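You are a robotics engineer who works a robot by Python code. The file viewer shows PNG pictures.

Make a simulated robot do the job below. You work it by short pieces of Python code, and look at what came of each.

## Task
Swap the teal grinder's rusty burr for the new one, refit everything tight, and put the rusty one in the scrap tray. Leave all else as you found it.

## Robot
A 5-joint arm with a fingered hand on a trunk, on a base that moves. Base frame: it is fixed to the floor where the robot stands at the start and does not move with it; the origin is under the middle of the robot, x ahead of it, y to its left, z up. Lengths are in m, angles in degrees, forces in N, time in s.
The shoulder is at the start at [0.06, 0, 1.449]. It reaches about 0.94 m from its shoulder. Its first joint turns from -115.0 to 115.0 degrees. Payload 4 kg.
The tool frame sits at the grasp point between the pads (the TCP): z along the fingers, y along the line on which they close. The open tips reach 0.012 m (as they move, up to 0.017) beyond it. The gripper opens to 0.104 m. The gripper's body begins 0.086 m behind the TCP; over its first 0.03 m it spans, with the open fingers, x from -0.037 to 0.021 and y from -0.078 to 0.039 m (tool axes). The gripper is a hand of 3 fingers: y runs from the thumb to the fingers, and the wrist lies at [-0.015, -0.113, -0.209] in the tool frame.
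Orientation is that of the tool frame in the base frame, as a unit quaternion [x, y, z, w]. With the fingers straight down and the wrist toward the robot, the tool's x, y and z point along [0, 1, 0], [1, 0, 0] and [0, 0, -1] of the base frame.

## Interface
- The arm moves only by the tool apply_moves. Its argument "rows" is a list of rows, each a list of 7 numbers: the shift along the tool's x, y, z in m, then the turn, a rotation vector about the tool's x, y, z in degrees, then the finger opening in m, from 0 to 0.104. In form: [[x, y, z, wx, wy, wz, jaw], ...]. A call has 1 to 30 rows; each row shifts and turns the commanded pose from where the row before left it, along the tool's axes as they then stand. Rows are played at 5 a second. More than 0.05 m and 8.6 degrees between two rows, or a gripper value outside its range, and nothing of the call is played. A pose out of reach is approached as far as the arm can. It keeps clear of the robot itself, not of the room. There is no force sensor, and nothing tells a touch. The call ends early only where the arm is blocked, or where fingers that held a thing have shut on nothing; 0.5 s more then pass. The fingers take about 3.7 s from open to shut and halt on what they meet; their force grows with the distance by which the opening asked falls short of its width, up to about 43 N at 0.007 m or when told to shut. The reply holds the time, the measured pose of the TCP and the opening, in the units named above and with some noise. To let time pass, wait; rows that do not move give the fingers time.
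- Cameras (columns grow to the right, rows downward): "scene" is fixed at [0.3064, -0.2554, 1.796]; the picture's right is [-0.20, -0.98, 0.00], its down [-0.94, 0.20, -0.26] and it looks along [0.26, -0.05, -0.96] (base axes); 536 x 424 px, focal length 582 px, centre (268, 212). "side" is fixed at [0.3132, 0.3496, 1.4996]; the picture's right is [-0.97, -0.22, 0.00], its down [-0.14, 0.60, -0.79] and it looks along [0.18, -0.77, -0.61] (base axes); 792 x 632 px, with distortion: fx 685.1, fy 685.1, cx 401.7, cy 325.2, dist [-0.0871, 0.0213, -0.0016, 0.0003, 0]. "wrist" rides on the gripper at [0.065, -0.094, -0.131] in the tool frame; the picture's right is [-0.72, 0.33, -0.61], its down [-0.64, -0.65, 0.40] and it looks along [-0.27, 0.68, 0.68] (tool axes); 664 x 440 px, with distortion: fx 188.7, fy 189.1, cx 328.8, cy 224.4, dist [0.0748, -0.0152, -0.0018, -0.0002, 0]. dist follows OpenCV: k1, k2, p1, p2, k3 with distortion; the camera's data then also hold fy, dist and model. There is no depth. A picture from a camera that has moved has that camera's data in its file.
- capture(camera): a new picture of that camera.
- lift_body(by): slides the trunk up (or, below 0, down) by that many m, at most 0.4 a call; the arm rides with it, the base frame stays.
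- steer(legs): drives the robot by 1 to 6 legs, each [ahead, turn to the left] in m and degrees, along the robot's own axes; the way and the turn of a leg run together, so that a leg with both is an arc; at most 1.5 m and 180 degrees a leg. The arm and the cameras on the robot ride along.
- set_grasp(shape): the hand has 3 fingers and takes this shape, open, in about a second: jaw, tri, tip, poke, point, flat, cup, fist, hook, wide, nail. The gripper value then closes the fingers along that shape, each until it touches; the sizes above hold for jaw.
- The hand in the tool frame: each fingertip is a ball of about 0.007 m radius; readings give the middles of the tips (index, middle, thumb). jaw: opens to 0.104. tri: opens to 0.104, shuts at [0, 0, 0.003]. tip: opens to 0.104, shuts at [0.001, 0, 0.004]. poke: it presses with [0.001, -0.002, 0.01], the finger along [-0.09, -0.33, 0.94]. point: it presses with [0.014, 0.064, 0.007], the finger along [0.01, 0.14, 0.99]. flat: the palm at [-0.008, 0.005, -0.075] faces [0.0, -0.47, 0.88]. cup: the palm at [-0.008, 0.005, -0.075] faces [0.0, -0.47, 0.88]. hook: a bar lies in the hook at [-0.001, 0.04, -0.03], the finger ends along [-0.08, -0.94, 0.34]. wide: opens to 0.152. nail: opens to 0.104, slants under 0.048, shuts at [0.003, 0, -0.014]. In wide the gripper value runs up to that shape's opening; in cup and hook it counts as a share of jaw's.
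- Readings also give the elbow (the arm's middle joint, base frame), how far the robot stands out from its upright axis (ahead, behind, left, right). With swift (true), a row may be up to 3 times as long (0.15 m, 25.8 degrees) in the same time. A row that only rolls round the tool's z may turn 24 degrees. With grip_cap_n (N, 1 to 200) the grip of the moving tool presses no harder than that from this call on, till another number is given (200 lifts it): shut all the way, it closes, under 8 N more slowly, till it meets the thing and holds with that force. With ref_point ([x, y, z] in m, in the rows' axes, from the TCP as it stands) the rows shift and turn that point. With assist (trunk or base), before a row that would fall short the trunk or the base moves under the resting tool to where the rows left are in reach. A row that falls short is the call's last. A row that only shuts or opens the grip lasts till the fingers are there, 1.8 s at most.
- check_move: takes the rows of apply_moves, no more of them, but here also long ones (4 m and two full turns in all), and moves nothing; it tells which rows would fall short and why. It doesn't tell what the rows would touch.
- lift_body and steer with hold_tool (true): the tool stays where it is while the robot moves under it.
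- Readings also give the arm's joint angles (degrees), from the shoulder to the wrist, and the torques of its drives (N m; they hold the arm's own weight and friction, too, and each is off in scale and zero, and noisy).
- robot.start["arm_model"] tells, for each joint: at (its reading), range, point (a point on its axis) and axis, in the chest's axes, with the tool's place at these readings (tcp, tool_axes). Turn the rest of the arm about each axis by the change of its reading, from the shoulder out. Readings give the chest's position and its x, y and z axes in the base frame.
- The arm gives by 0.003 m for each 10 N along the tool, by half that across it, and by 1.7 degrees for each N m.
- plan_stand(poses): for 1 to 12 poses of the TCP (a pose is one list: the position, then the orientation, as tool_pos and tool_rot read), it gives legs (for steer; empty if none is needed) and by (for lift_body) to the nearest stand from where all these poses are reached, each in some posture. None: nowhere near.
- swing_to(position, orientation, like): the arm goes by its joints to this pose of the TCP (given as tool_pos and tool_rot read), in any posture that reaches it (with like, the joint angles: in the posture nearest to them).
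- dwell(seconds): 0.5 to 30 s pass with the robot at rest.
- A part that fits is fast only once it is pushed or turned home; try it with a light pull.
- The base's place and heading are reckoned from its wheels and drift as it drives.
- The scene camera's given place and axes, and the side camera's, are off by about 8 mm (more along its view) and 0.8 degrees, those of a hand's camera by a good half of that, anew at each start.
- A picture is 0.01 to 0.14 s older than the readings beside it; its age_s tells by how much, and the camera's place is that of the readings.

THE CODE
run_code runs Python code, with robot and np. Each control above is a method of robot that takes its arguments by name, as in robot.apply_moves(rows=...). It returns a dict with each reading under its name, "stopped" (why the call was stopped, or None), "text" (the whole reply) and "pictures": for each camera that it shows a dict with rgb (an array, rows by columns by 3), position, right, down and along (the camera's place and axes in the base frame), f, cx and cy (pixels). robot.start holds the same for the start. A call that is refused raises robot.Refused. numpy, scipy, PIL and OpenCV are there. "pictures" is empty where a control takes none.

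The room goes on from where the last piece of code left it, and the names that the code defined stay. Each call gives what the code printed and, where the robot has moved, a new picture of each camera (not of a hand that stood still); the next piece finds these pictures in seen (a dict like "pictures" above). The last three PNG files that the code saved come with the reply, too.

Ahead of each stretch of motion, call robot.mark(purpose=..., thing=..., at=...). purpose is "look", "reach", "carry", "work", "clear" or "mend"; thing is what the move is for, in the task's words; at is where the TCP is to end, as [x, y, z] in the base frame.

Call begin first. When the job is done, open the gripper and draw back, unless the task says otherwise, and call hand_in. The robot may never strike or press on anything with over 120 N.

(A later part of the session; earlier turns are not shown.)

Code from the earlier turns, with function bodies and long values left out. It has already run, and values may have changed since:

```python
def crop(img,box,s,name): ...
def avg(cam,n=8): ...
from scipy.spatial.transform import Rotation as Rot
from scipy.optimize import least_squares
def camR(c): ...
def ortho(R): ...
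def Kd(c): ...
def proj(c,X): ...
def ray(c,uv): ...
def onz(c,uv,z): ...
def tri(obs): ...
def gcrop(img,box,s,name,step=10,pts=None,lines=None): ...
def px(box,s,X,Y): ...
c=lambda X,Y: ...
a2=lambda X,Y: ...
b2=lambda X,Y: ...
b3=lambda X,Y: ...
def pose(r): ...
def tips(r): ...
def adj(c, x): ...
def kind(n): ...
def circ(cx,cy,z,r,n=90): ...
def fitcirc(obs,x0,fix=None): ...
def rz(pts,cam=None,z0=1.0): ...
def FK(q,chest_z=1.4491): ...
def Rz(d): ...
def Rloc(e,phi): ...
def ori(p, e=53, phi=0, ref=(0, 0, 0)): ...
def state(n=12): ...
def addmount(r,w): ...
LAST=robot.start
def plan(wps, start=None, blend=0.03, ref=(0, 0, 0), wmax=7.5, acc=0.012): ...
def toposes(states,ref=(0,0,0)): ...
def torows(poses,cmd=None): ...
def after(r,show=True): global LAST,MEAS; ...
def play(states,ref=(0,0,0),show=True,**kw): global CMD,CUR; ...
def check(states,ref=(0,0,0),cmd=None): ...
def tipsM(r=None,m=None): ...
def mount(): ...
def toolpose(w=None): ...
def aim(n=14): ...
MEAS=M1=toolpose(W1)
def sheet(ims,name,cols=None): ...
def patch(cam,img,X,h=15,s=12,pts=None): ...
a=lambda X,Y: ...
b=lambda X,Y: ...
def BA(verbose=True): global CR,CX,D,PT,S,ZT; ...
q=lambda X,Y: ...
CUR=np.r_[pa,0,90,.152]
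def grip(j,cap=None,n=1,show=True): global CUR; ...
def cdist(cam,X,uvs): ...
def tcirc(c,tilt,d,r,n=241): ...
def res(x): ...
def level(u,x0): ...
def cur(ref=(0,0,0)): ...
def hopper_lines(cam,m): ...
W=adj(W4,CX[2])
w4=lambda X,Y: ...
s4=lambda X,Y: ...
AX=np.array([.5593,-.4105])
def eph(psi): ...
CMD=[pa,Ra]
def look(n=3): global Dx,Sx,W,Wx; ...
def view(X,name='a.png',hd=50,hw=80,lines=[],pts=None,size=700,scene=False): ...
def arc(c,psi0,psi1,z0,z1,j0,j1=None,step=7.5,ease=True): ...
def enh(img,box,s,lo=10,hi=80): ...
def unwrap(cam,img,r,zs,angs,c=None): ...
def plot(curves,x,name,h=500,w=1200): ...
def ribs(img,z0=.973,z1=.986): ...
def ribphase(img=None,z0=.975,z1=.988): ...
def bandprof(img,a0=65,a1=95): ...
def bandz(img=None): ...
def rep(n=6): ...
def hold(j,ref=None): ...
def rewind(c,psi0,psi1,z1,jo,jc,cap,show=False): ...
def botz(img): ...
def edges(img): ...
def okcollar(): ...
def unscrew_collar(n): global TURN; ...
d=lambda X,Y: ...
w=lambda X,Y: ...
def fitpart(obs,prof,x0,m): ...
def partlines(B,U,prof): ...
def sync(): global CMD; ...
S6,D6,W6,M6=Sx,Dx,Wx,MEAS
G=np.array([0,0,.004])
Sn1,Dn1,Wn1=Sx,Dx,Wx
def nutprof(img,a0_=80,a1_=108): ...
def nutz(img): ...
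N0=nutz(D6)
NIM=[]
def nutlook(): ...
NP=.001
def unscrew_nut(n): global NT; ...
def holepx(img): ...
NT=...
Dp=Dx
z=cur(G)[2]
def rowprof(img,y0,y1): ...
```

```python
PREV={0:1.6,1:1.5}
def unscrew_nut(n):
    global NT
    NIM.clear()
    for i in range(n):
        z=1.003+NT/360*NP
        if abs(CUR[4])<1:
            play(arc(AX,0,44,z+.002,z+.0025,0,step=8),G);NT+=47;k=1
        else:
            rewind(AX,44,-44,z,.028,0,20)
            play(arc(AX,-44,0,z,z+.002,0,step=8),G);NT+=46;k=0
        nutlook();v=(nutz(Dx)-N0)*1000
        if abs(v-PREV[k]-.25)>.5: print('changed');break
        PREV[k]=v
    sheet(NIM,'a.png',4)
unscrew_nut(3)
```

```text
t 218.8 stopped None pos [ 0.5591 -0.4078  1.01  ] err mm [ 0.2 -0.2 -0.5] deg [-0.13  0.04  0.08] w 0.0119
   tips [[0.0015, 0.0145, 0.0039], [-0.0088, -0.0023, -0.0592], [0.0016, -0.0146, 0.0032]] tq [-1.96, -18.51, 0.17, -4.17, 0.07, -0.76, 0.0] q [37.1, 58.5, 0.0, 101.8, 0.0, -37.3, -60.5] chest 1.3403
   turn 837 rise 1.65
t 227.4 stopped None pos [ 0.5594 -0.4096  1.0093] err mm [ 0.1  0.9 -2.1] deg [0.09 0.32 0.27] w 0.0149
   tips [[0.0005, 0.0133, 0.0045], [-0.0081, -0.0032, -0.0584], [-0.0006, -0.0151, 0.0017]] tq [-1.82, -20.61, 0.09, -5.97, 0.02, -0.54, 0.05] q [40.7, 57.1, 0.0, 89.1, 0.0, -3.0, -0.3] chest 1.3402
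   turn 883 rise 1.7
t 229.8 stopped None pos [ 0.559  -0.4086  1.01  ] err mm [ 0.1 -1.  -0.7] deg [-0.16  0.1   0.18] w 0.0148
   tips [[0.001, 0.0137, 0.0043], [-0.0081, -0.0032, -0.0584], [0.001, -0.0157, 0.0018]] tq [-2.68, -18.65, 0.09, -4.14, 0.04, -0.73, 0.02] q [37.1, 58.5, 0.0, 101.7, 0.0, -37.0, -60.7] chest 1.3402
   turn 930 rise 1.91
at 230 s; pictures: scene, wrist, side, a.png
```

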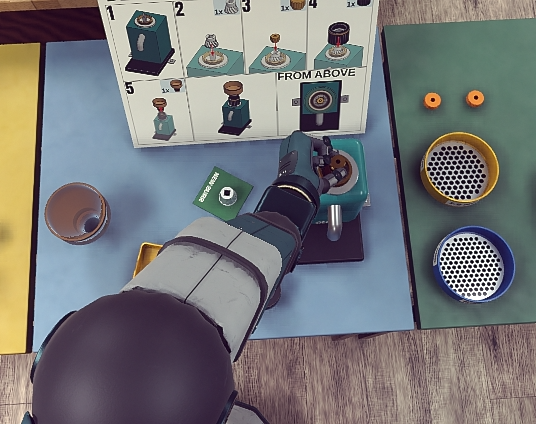

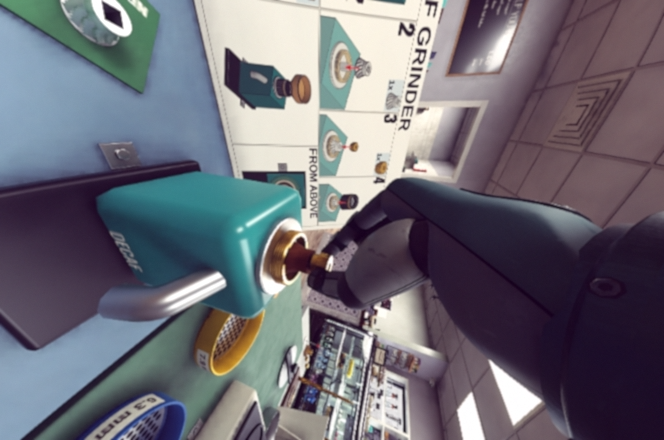

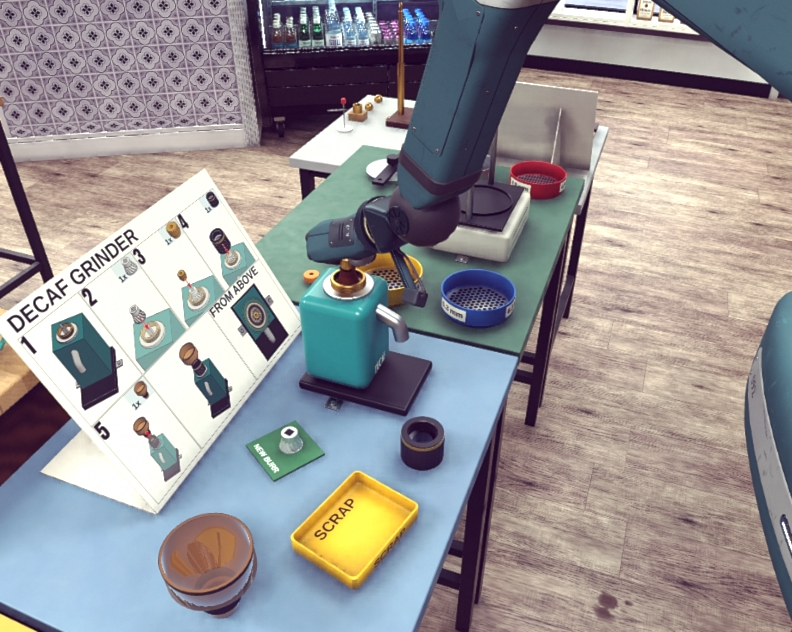

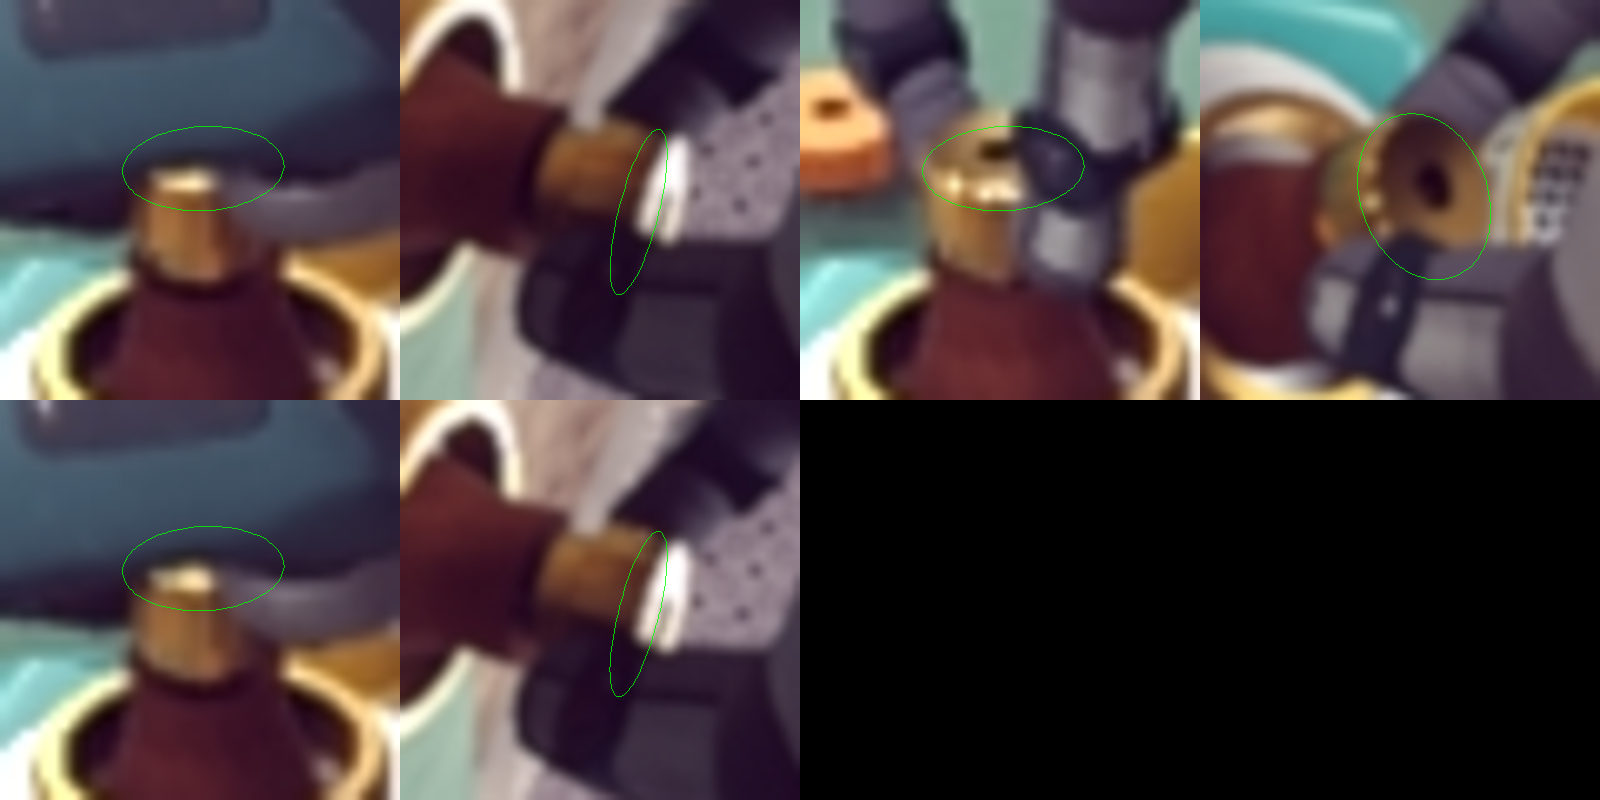

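```python
unscrew_nut(3)
```

```text
t 238.2 stopped None pos [ 0.5596 -0.4116  1.0098] err mm [ 0.3 -1.1 -1.8] deg [-0.08  0.19  0.41] w 0.0128
   tips [[0.0016, 0.0137, 0.0039], [-0.0088, -0.0017, -0.0595], [-0.0002, -0.0153, 0.0031]] tq [-3.22, -20.48, 0.14, -5.49, 0.06, -0.28, 0.04] q [40.7, 57.0, 0.0, 89.2, 0.0, -3.1, -0.5] chest 1.3403
   turn 976 rise 2.24
t 240.7 stopped None pos [ 0.5595 -0.4082  1.0118] err mm [ 0.6 -0.5  0.8] deg [0.04 0.1  0.11] w 0.0128
   tips [[0.0016, 0.0137, 0.0039], [-0.0088, -0.0017, -0.0595], [0.0023, -0.0159, 0.003]] tq [-2.25, -18.8, 0.07, -3.47, 0.05, -0.69, 0.0] q [37.1, 58.4, 0.0, 101.7, 0.0, -36.8, -60.5] chest 1.3403
   turn 1023 rise 2.39
t 249.0 stopped None pos [ 0.5582 -0.4113  1.0102] err mm [-1.1 -0.8 -1.6] deg [0.05 0.11 0.05] w 0.0156
   tips [[0.0016, 0.0137, 0.0039], [-0.0089, -0.0024, -0.0588], [0.0022, -0.0149, 0.0016]] tq [-3.53, -20.22, 0.07, -5.62, 0.06, -0.42, 0.09] q [40.8, 57.0, 0.0, 89.3, 0.0, -3.4, 0.0] chest 1.3403
   turn 1069 rise 1.74
changed
at 249 s; pictures: scene, wrist, side, a.png
```

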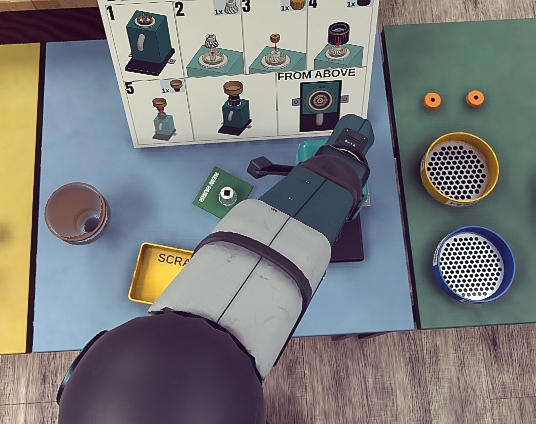

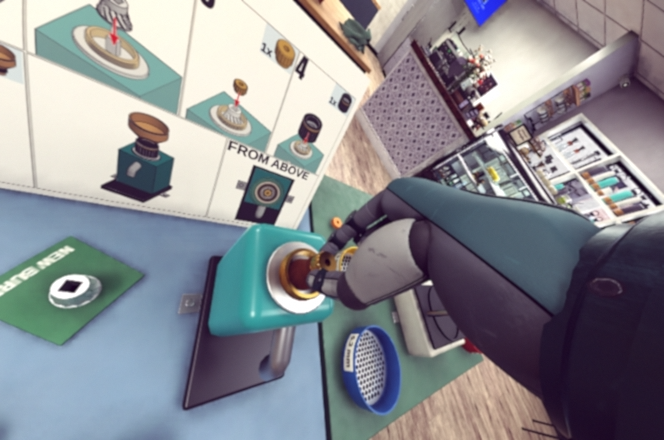

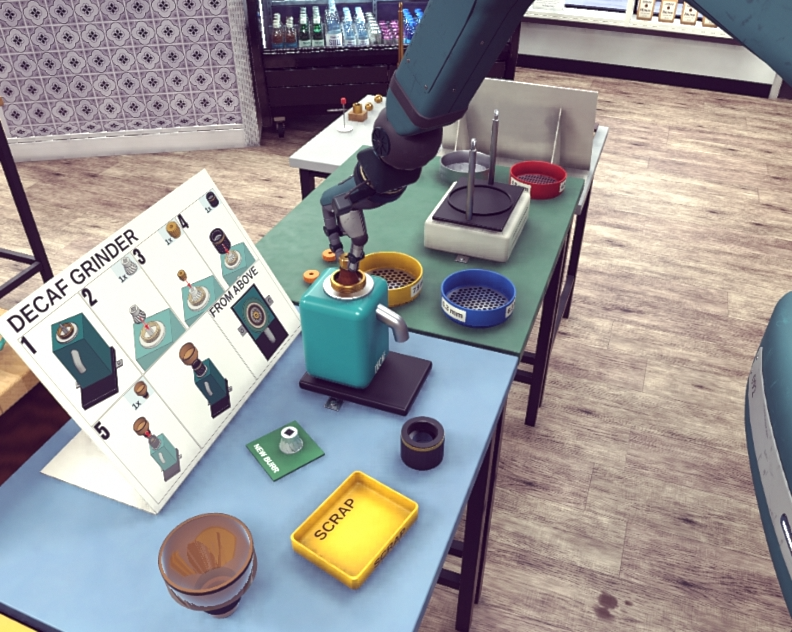

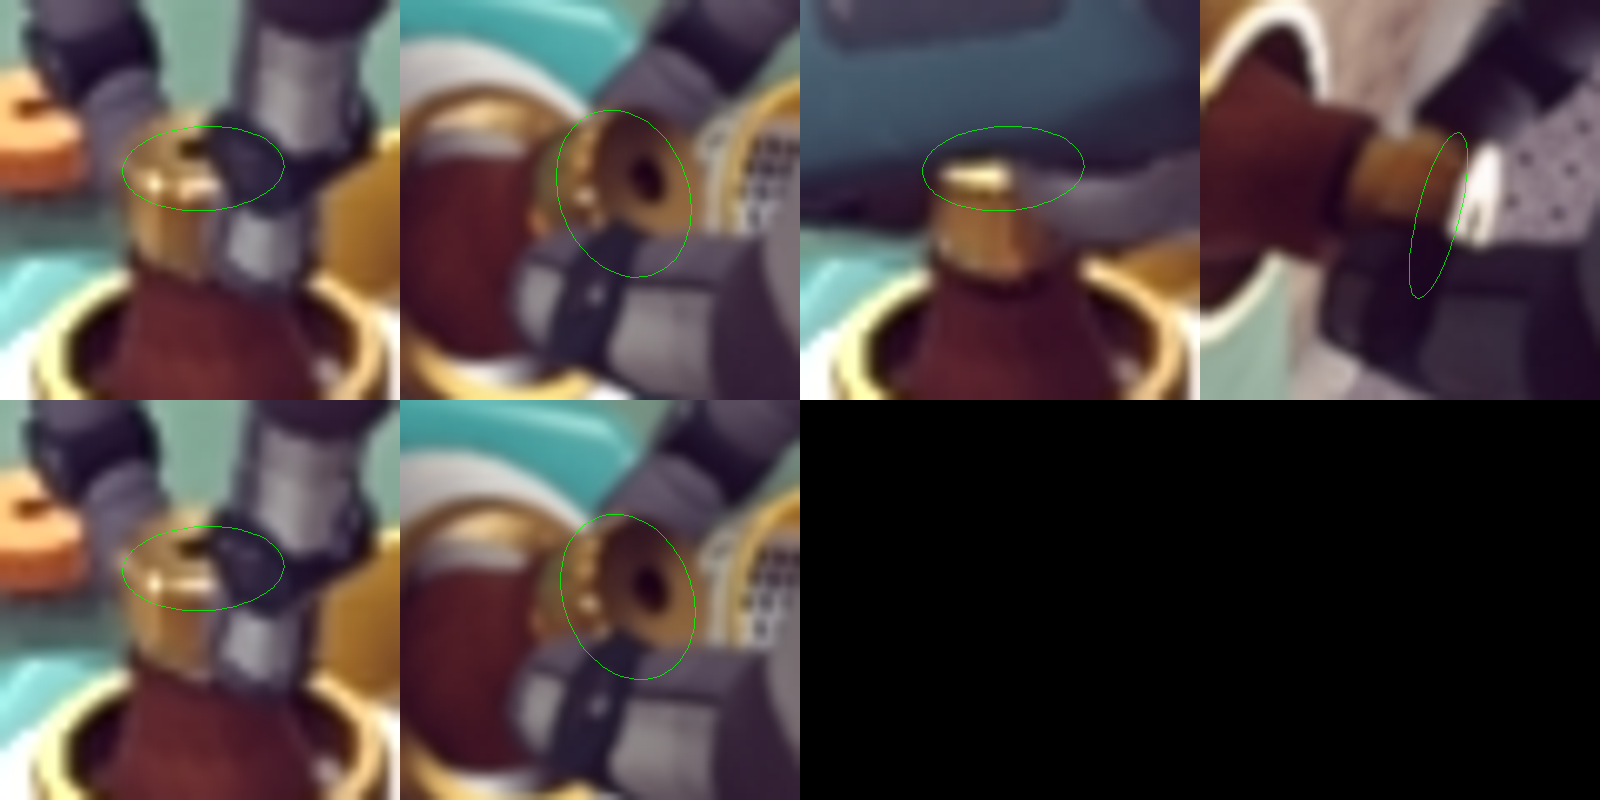

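```python
NIM.clear()
z=cur(G)[2]
play(arc(AX,0,24,z,z+.001,0,step=7),G);NT+=26;nutlook();print(holepx(Dx));sheet(NIM,'a.png',4)
```

```text
t 250.5 stopped None pos [ 0.5599 -0.4101  1.0104] err mm [ 0.3 -0.9 -2.2] deg [ 0.16 -0.07 -0.12] w 0.0156
   tips [[0.0016, 0.0137, 0.0039], [-0.0089, -0.0024, -0.0588], [0.0032, -0.0151, 0.0015]] tq [-3.88, -20.54, 0.04, -4.56, 0.05, -0.32, 0.13] q [38.9, 56.4, 0.0, 92.2, 0.0, -9.8, -30.4] chest 1.3403
   turn 1095 rise 1.91
[346.47219307 256.26547744]
at 251 s; pictures: scene, wrist, side, a.png
```

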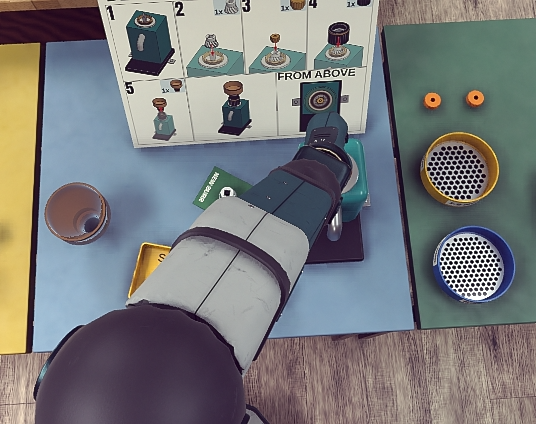

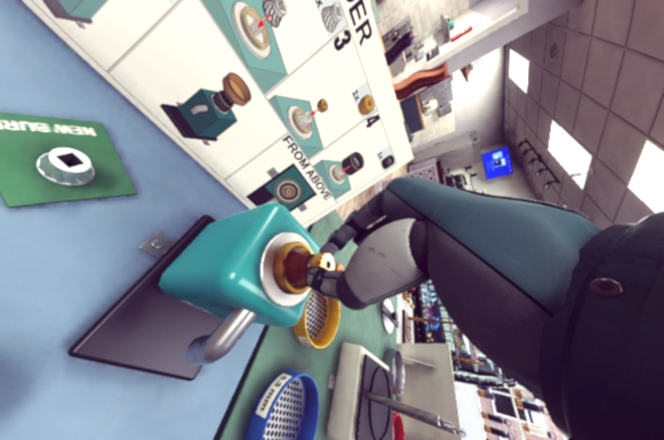

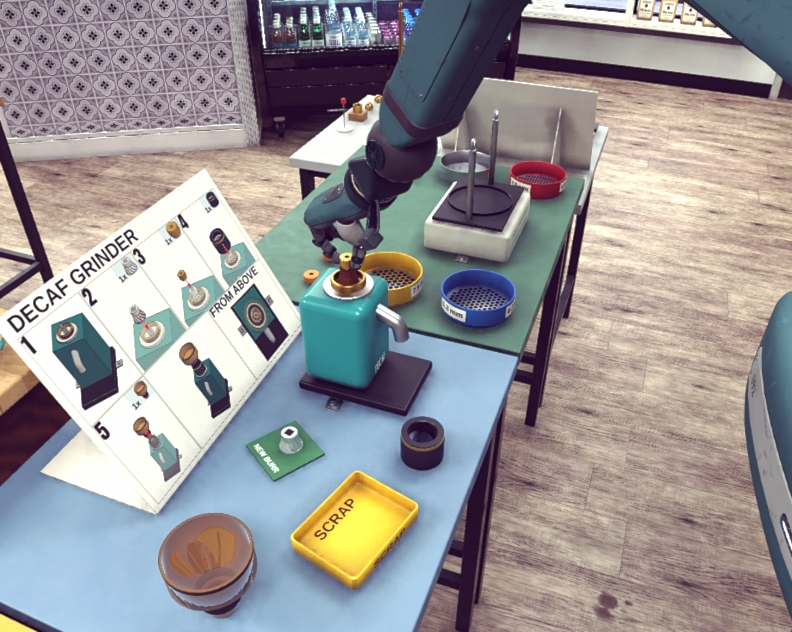

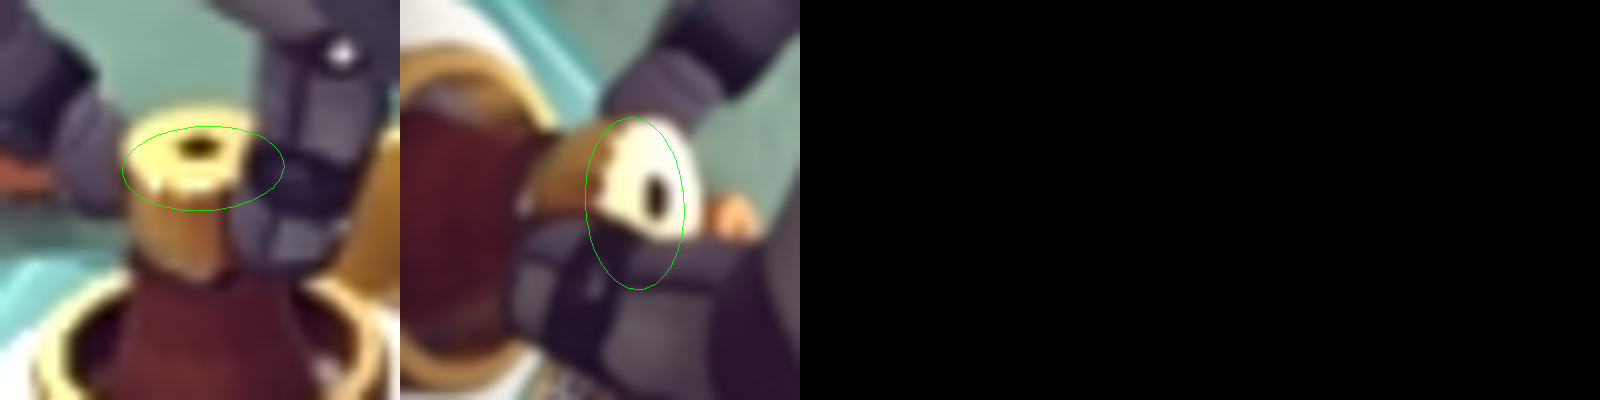

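```python
NIM.clear()
z=cur(G)[2]
play(arc(AX-[.0003,.0005],24,42,z,z+.0005,0,step=7),G);NT+=19;nutlook();sheet(NIM,'a.png',4)
```

```text
t 252.0 stopped None pos [ 0.5592 -0.4079  1.0098] err mm [ 0.4  0.4 -2.5] deg [ 0.16 -0.01  0.01] w 0.0156
   tips [[0.0016, 0.0137, 0.0039], [-0.0089, -0.0024, -0.0588], [0.0032, -0.0151, 0.0015]] tq [-2.56, -17.93, 0.06, -3.22, 0.05, -0.5, 0.04] q [37.3, 57.5, 0.0, 100.6, 0.0, -32.1, -56.7] chest 1.3404
   turn 1114 rise 2.67
at 252 s; pictures: scene, wrist, side, a.png
```

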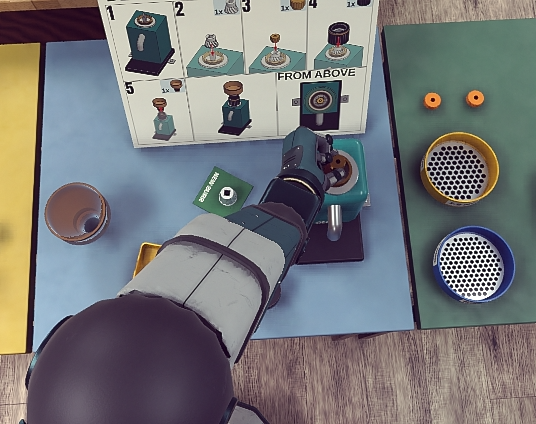

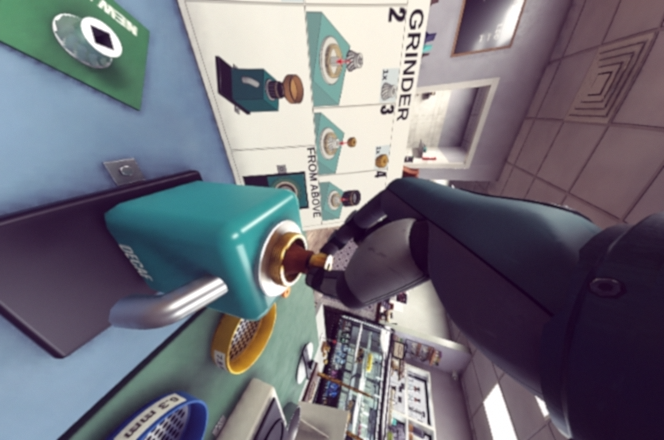

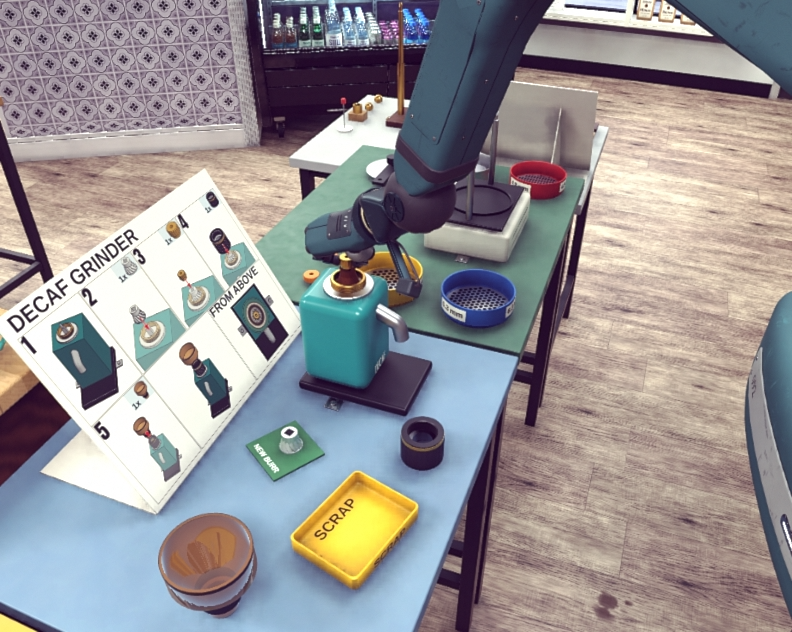

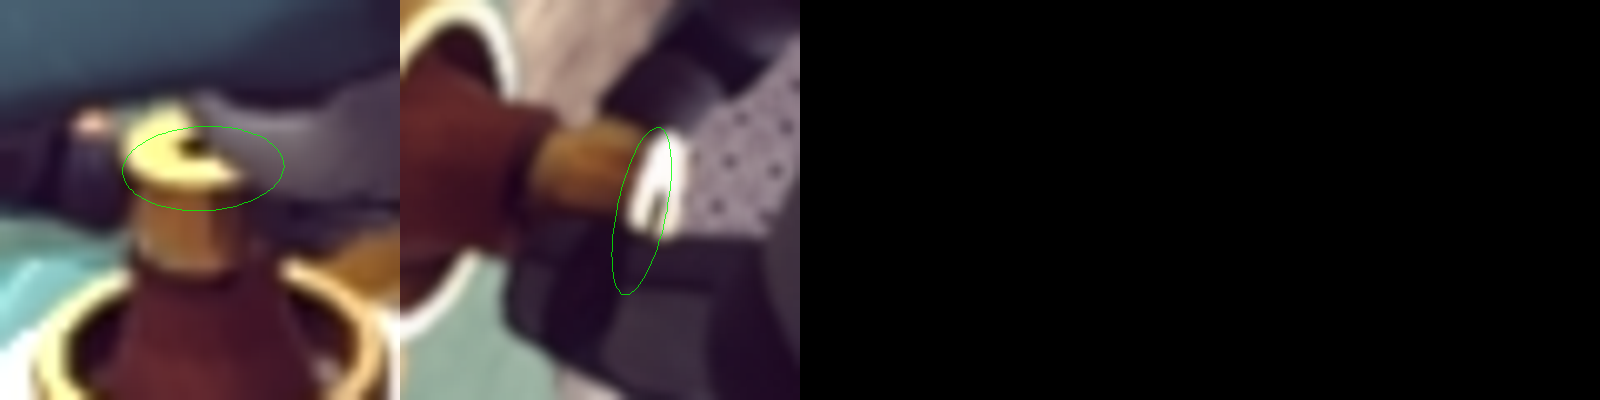

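```python
def nutleft(img,rise):
    y=int(round(263.5-rise*628));u=img['rgb'].astype(float)[y:y+3,334:346].mean(0);u=u[:,0]-u[:,1]
    k=np.argmax(u>28);return round(334+float(np.interp(28,u[k-1:k+1],[k-1,k])),2) if k else 0.
print(nutleft(D6,0),nutleft(Dx,.003))
AXN=AX-[.0004,.0005]
def unscrew_nut(n):
    global NT
    NIM.clear()
    for i in range(n):
        z=1.003+NT/360*NP
        if abs(CUR[4])<1:
            play(arc(AXN,0,42,z+.002,z+.003,0,step=8),G);NT+=44
        else:
            rewind(AXN,42,-44,z,.028,0,20)
            play(arc(AXN,-44,0,z,z+.002,0,step=8),G);NT+=45
        nutlook();v=(nutz(Dx)-N0)*1000-NT/360;l=nutleft(Dx,NT/360*NP);print('   left',l)
        if not(-1.5<v<.2) or abs(l-339.8)>.55: print('changed');break
    sheet(NIM,'a.png',4)
unscrew_nut(2)
```

```text
340.0 339.62
t 260.5 stopped None pos [ 0.5608 -0.4092  1.0095] err mm [ 1.9  1.8 -2.6] deg [-0.23  0.05  0.29] w 0.0161
   tips [[0.0016, 0.0139, 0.0041], [-0.0089, -0.0016, -0.0596], [0.0015, -0.0152, 0.0028]] tq [-0.3, -20.33, 0.07, -5.54, 0.06, -0.73, -0.06] q [40.7, 56.9, 0.0, 89.5, 0.0, -3.5, -0.1] chest 1.3403
   turn 1159 rise 5.02
   left 337.84
changed
at 261 s; pictures: scene, wrist, side, a.png
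```

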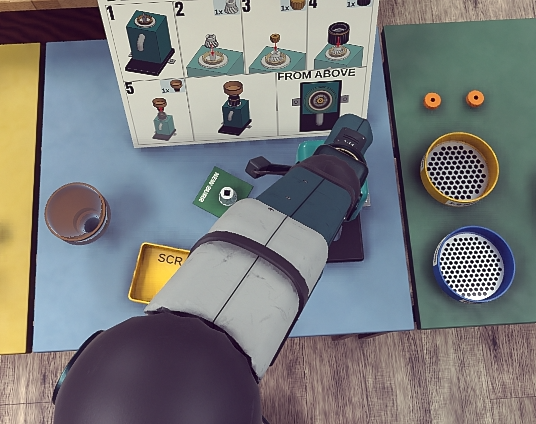

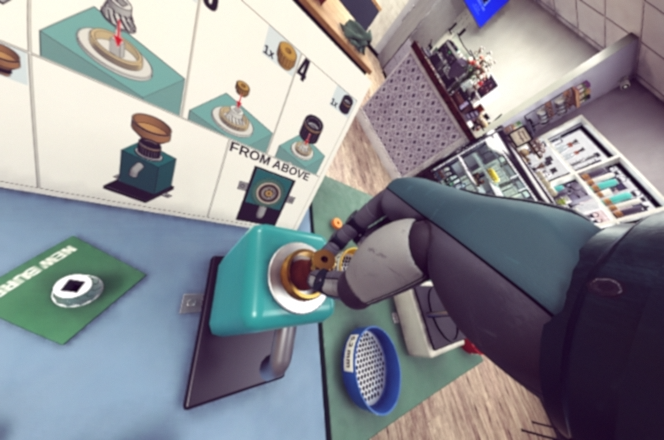

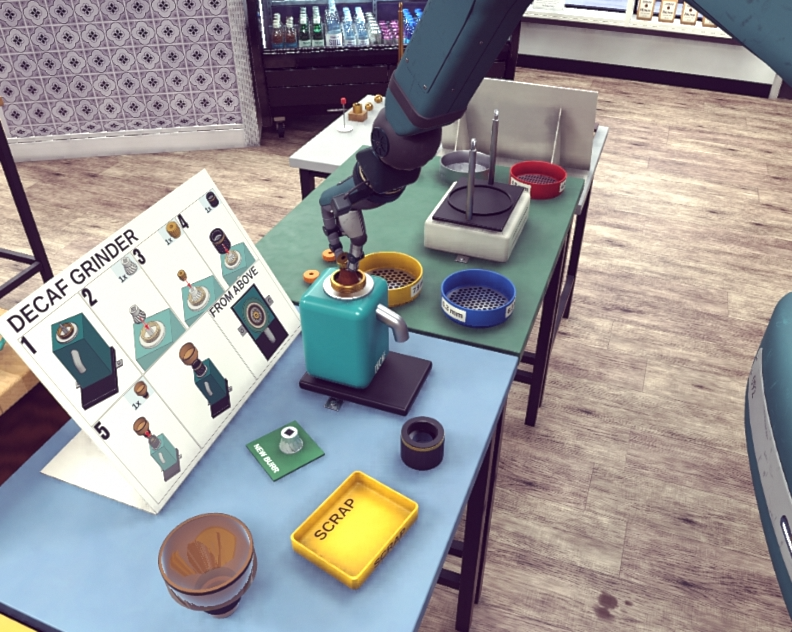

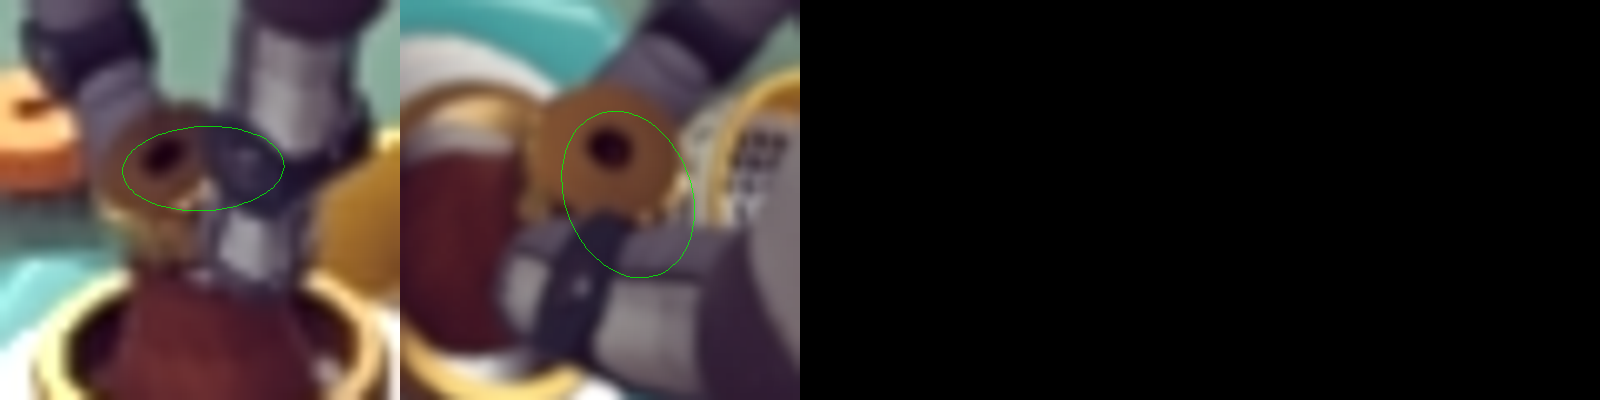

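```python
look(8);view([*AX,1.008],hd=16,hw=24,size=800)
```

```text
box (331, 244) scale 25.0
box (301, 242) scale 16.666666666666668
at 261 s; pictures: a.png
```

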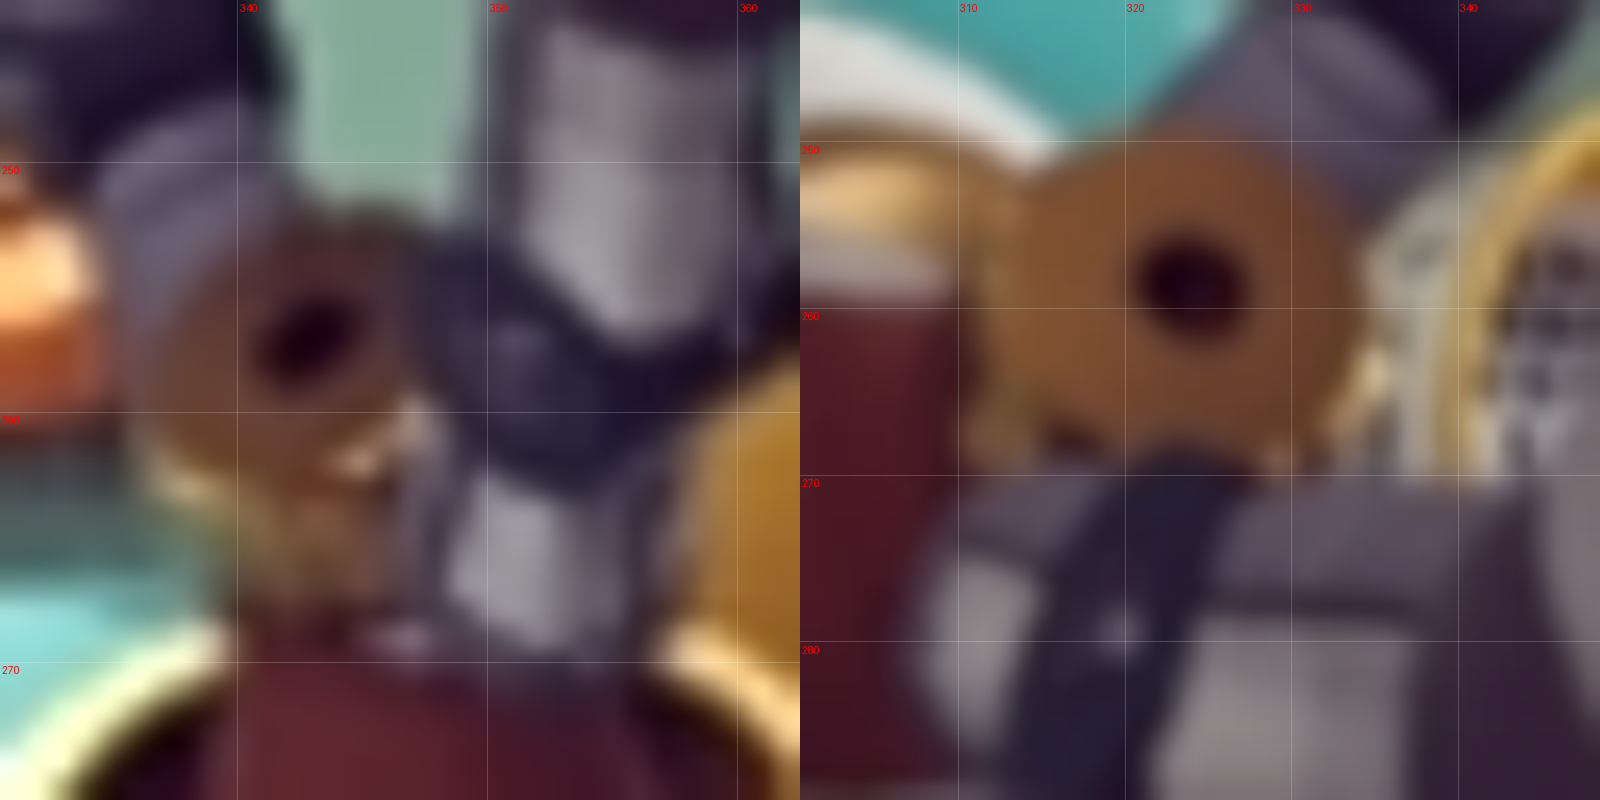

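```python
X,e=tri([(D,px((331,244),25,308,342)),(W,px((301,242),16.667,392,290))]);print(X,e,cur(G))
NPK=np.array([.505,-.275])
robot.mark(purpose='carry',thing="the burr's nut",at=[*map(float,NPK),.81])
c0=cur(G)
play(plan([(*c0[:2],c0[2]+.004,*eph(-2),0,.003),(*c0[:2],c0[2]+.014,*eph(-18),0,.006),(*c0[:2],c0[2]+.035,*eph(-37),0,.01)],start=c0),G)
look(8);view([*AX,1.02],hd=28,hw=36,size=700,scene=True)
```

```text
[ 0.56367533 -0.40516514  1.01485169] [array([-0.3,  0. ]), array([0.3, 0.5])] [ 0.5589     -0.411       1.00809444 53.         -0.          0.        ]
t 262.5 stopped None pos [ 0.5579 -0.411   1.0457] err mm [ 1.2  0.4 -0.7] deg [0.15 0.03 0.1 ] w 0.0161
   tips [[0.0016, 0.0139, 0.0041], [-0.0089, -0.0016, -0.0596], [0.0015, -0.0152, 0.0028]] tq [-0.5, -18.28, 0.06, -4.88, 0.03, -0.94, -0.09] q [42.8, 52.7, 0.0, 102.7, 0.0, -24.1, 49.0] chest 1.3403
box (319, 224) scale 12.5
box (285, 242) scale 9.722222222222221
box (310, 132) scale 12.5
at 262 s; pictures: scene, wrist, side
```

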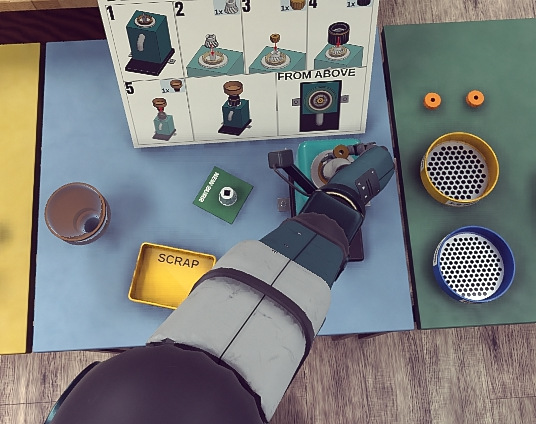

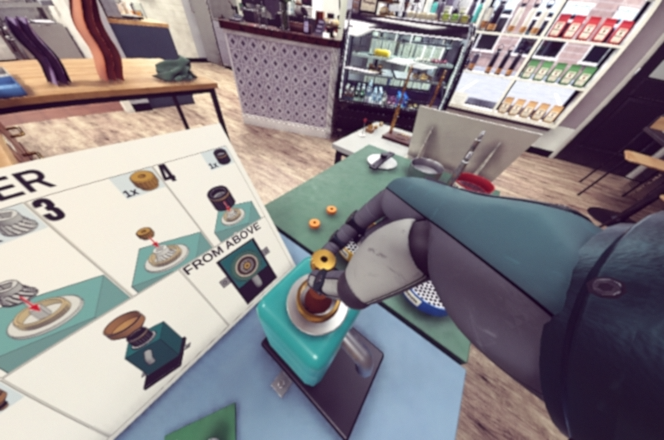

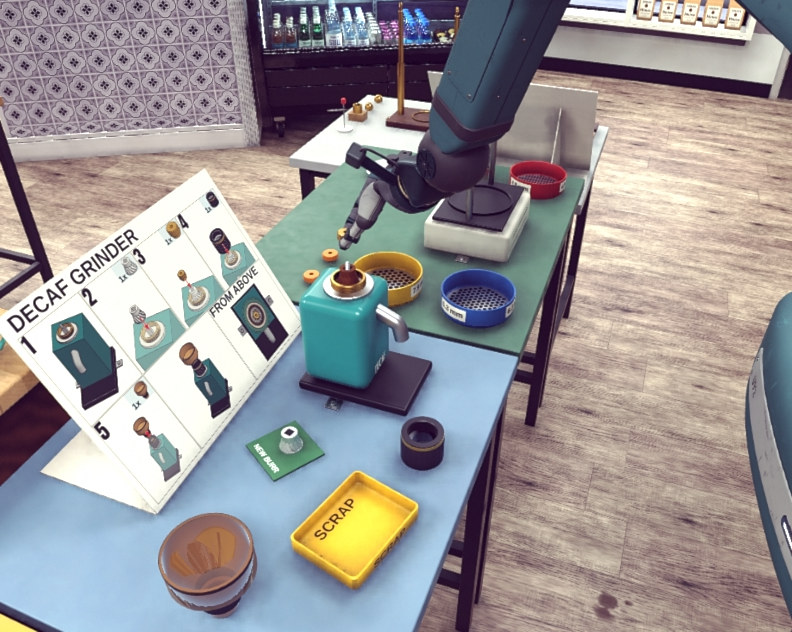

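```python
S7,D7,W7,M7=Sx,Dx,Wx,MEAS
view([*AX,1.046],'b.png',hd=15,hw=20,size=600,scene=True)
view([*AX,.995],'c.png',hd=15,hw=20,size=600)
```

```text
box (331, 221) scale 20.0
box (303, 243) scale 15.0
box (326, 138) scale 20.0
box (332, 253) scale 20.0
box (300, 270) scale 15.0
at 262 s; pictures: b.png, c.png
```

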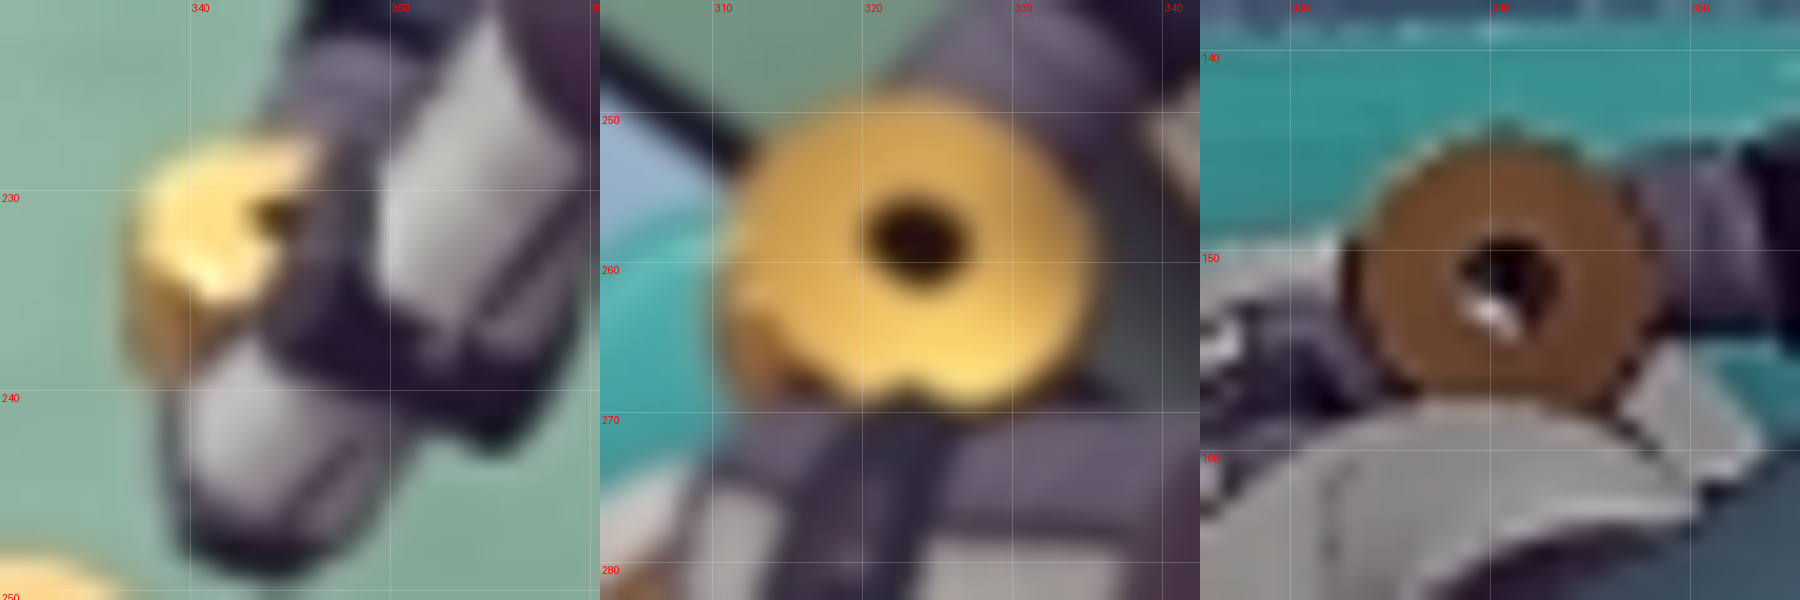

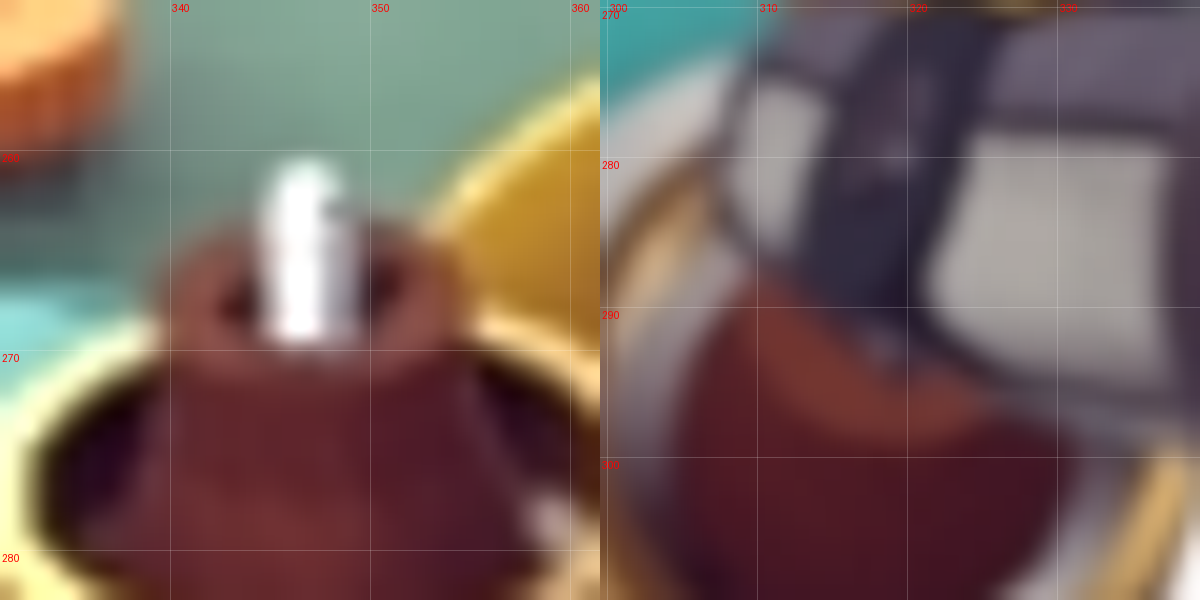

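```python
d=lambda X,Y:px((331,221),20,X,Y); w=lambda X,Y:px((303,243),15,X-600,Y); s=lambda X,Y:px((326,138),20,X-1200,Y)
NPROF=[(0,.0104),(.013,.0104)]
def fitpart2(obs,prof,x0,cents=[]):
    def res(x):
        Wc=dict(W);Wc['position']=W['position']+x[5:8]
        g=lambda c:Wc if c is W else c
        r=[cdist(g(c),tcirc(x[:3],x[3:5],*prof[k]),u) for k,c,u in obs]
        r+=[2*(proj(g(c),x[:3])[0]-u) for c,u in cents]
        return np.concatenate(r+[x[5:8]/.002])*2
    o=least_squares(res,np.r_[x0,0,0,0],x_scale=[.001]*3+[.02]*2+[.001]*3,loss='soft_l1');x=o.x
    print(x[:3].round(4),'tilt',np.degrees(x[3:5]).round(1),'wrist off',(x[5:]*1000).round(1),(o.fun/2).round(1))
    up=Rot.from_rotvec([-x[4],x[3],0]).apply([0,0,1]);b=x[:3]-up*prof[-1][0];p,R=CMD
    print('bottom',b.round(4),'in aim frame',(R.T@(b-p)).round(4),(R.T@up).round(3))
    return x,R.T@(b-p),R.T@up
obs=[(0,D,[d(133,220),d(170,160),d(260,134),d(215,300),d(160,272)]),(1,D,[d(127,350),d(150,395)]),
(0,W,[w(920,88),w(800,125),w(735,230),w(760,330),w(860,405),w(980,412),w(1080,330),w(1098,250),w(1040,150)]),(1,W,[w(708,330),w(730,395)]),
(0,S,[s(1505,130),s(1400,168),s(1352,280),s(1665,280),s(1615,175),s(1620,385),s(1400,380)])]
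nx,NB,NU=fitpart2(obs,NPROF,[*AX,1.05,0,0],[(D,d(280,217)),(W,w(917,243)),(S,s(1510,282))])
en,pn=level(NU,[42,45]);print(en,pn)
```

```text
[ 0.5596 -0.4103  1.0522] tilt [-6.9  4. ] wrist off [-0.1  0.5 -0.2] [ 0.1 -0.  -0.1  0.2  0.3  0.3 -0.8 -0.1 -0.4  0.   0.1 -0.1  0.1  0.
  0.2 -0.5  0.5 -0.3 -0.2  0.1  0.2  0.2 -0.2  0.2 -0.   1.2  0.3 -0.
  0.3 -0.2 -0.7 -0.1  0.3 -0.1]
bottom [ 0.5611 -0.4112  1.0393] in aim frame [-0.0004  0.0006  0.0083] [ 0.476 -0.09  -0.875]
48.85030493241861 46.31885782471377
at 262 s; pictures: none, as the robot has not moved
```

```python
NPK=np.array([.507,-.271]);en,pn=45,46.3
print(((np.array(LAST['fingertips'])-NB)@Rloc(en,pn).T)[:,2])
c0=cur(NB)
st=plan([(c0[0]-.015,c0[1]+.07,c0[2]+.003,44,47,0,.03),(*NPK,.97,en,pn,0,.04),(*NPK,ZT+.010,en,pn,0,.04)],start=c0,blend=.05)
check(st,NB);play(st,NB)
look(12);S8,D8,W8=Sx,Dx,Wx
view([*NPK,.81],hd=25,hw=40,size=600,pts=tipsM())
view([*AX,.995],'b.png',hd=20,hw=30,size=600,scene=True)
```

```text
[0.004165   0.05404653 0.00626013]
12 rows; every row is in reach
fingertips at the last pose, as now bent (base frame): [[0.51, -0.283, 0.814], [0.467, -0.283, 0.863], [0.5, -0.256, 0.816]]
t 265.4 stopped None pos [ 0.5023 -0.2708  0.8161] err mm [-0.8  1.1 -1.5] deg [0.03 0.17 0.11] w 0.0164
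   tips [[0.0005, 0.0158, 0.0034], [-0.0089, -0.0016, -0.0596], [0.0005, -0.0145, 0.0023]] tq [-0.17, -18.22, 0.07, -1.29, 0.05, -0.86, -0.09] q [35.4, 82.4, 0.0, 100.4, 0.0, -47.6, 46.3] chest 1.3403
box (337, 415) scale 12.0
box (280, 224) scale 7.5
box (327, 248) scale 15.0
box (400, -95) scale 10.0
box (316, 146) scale 15.0
at 265 s; pictures: scene, wrist, side, a.png, b.png
```

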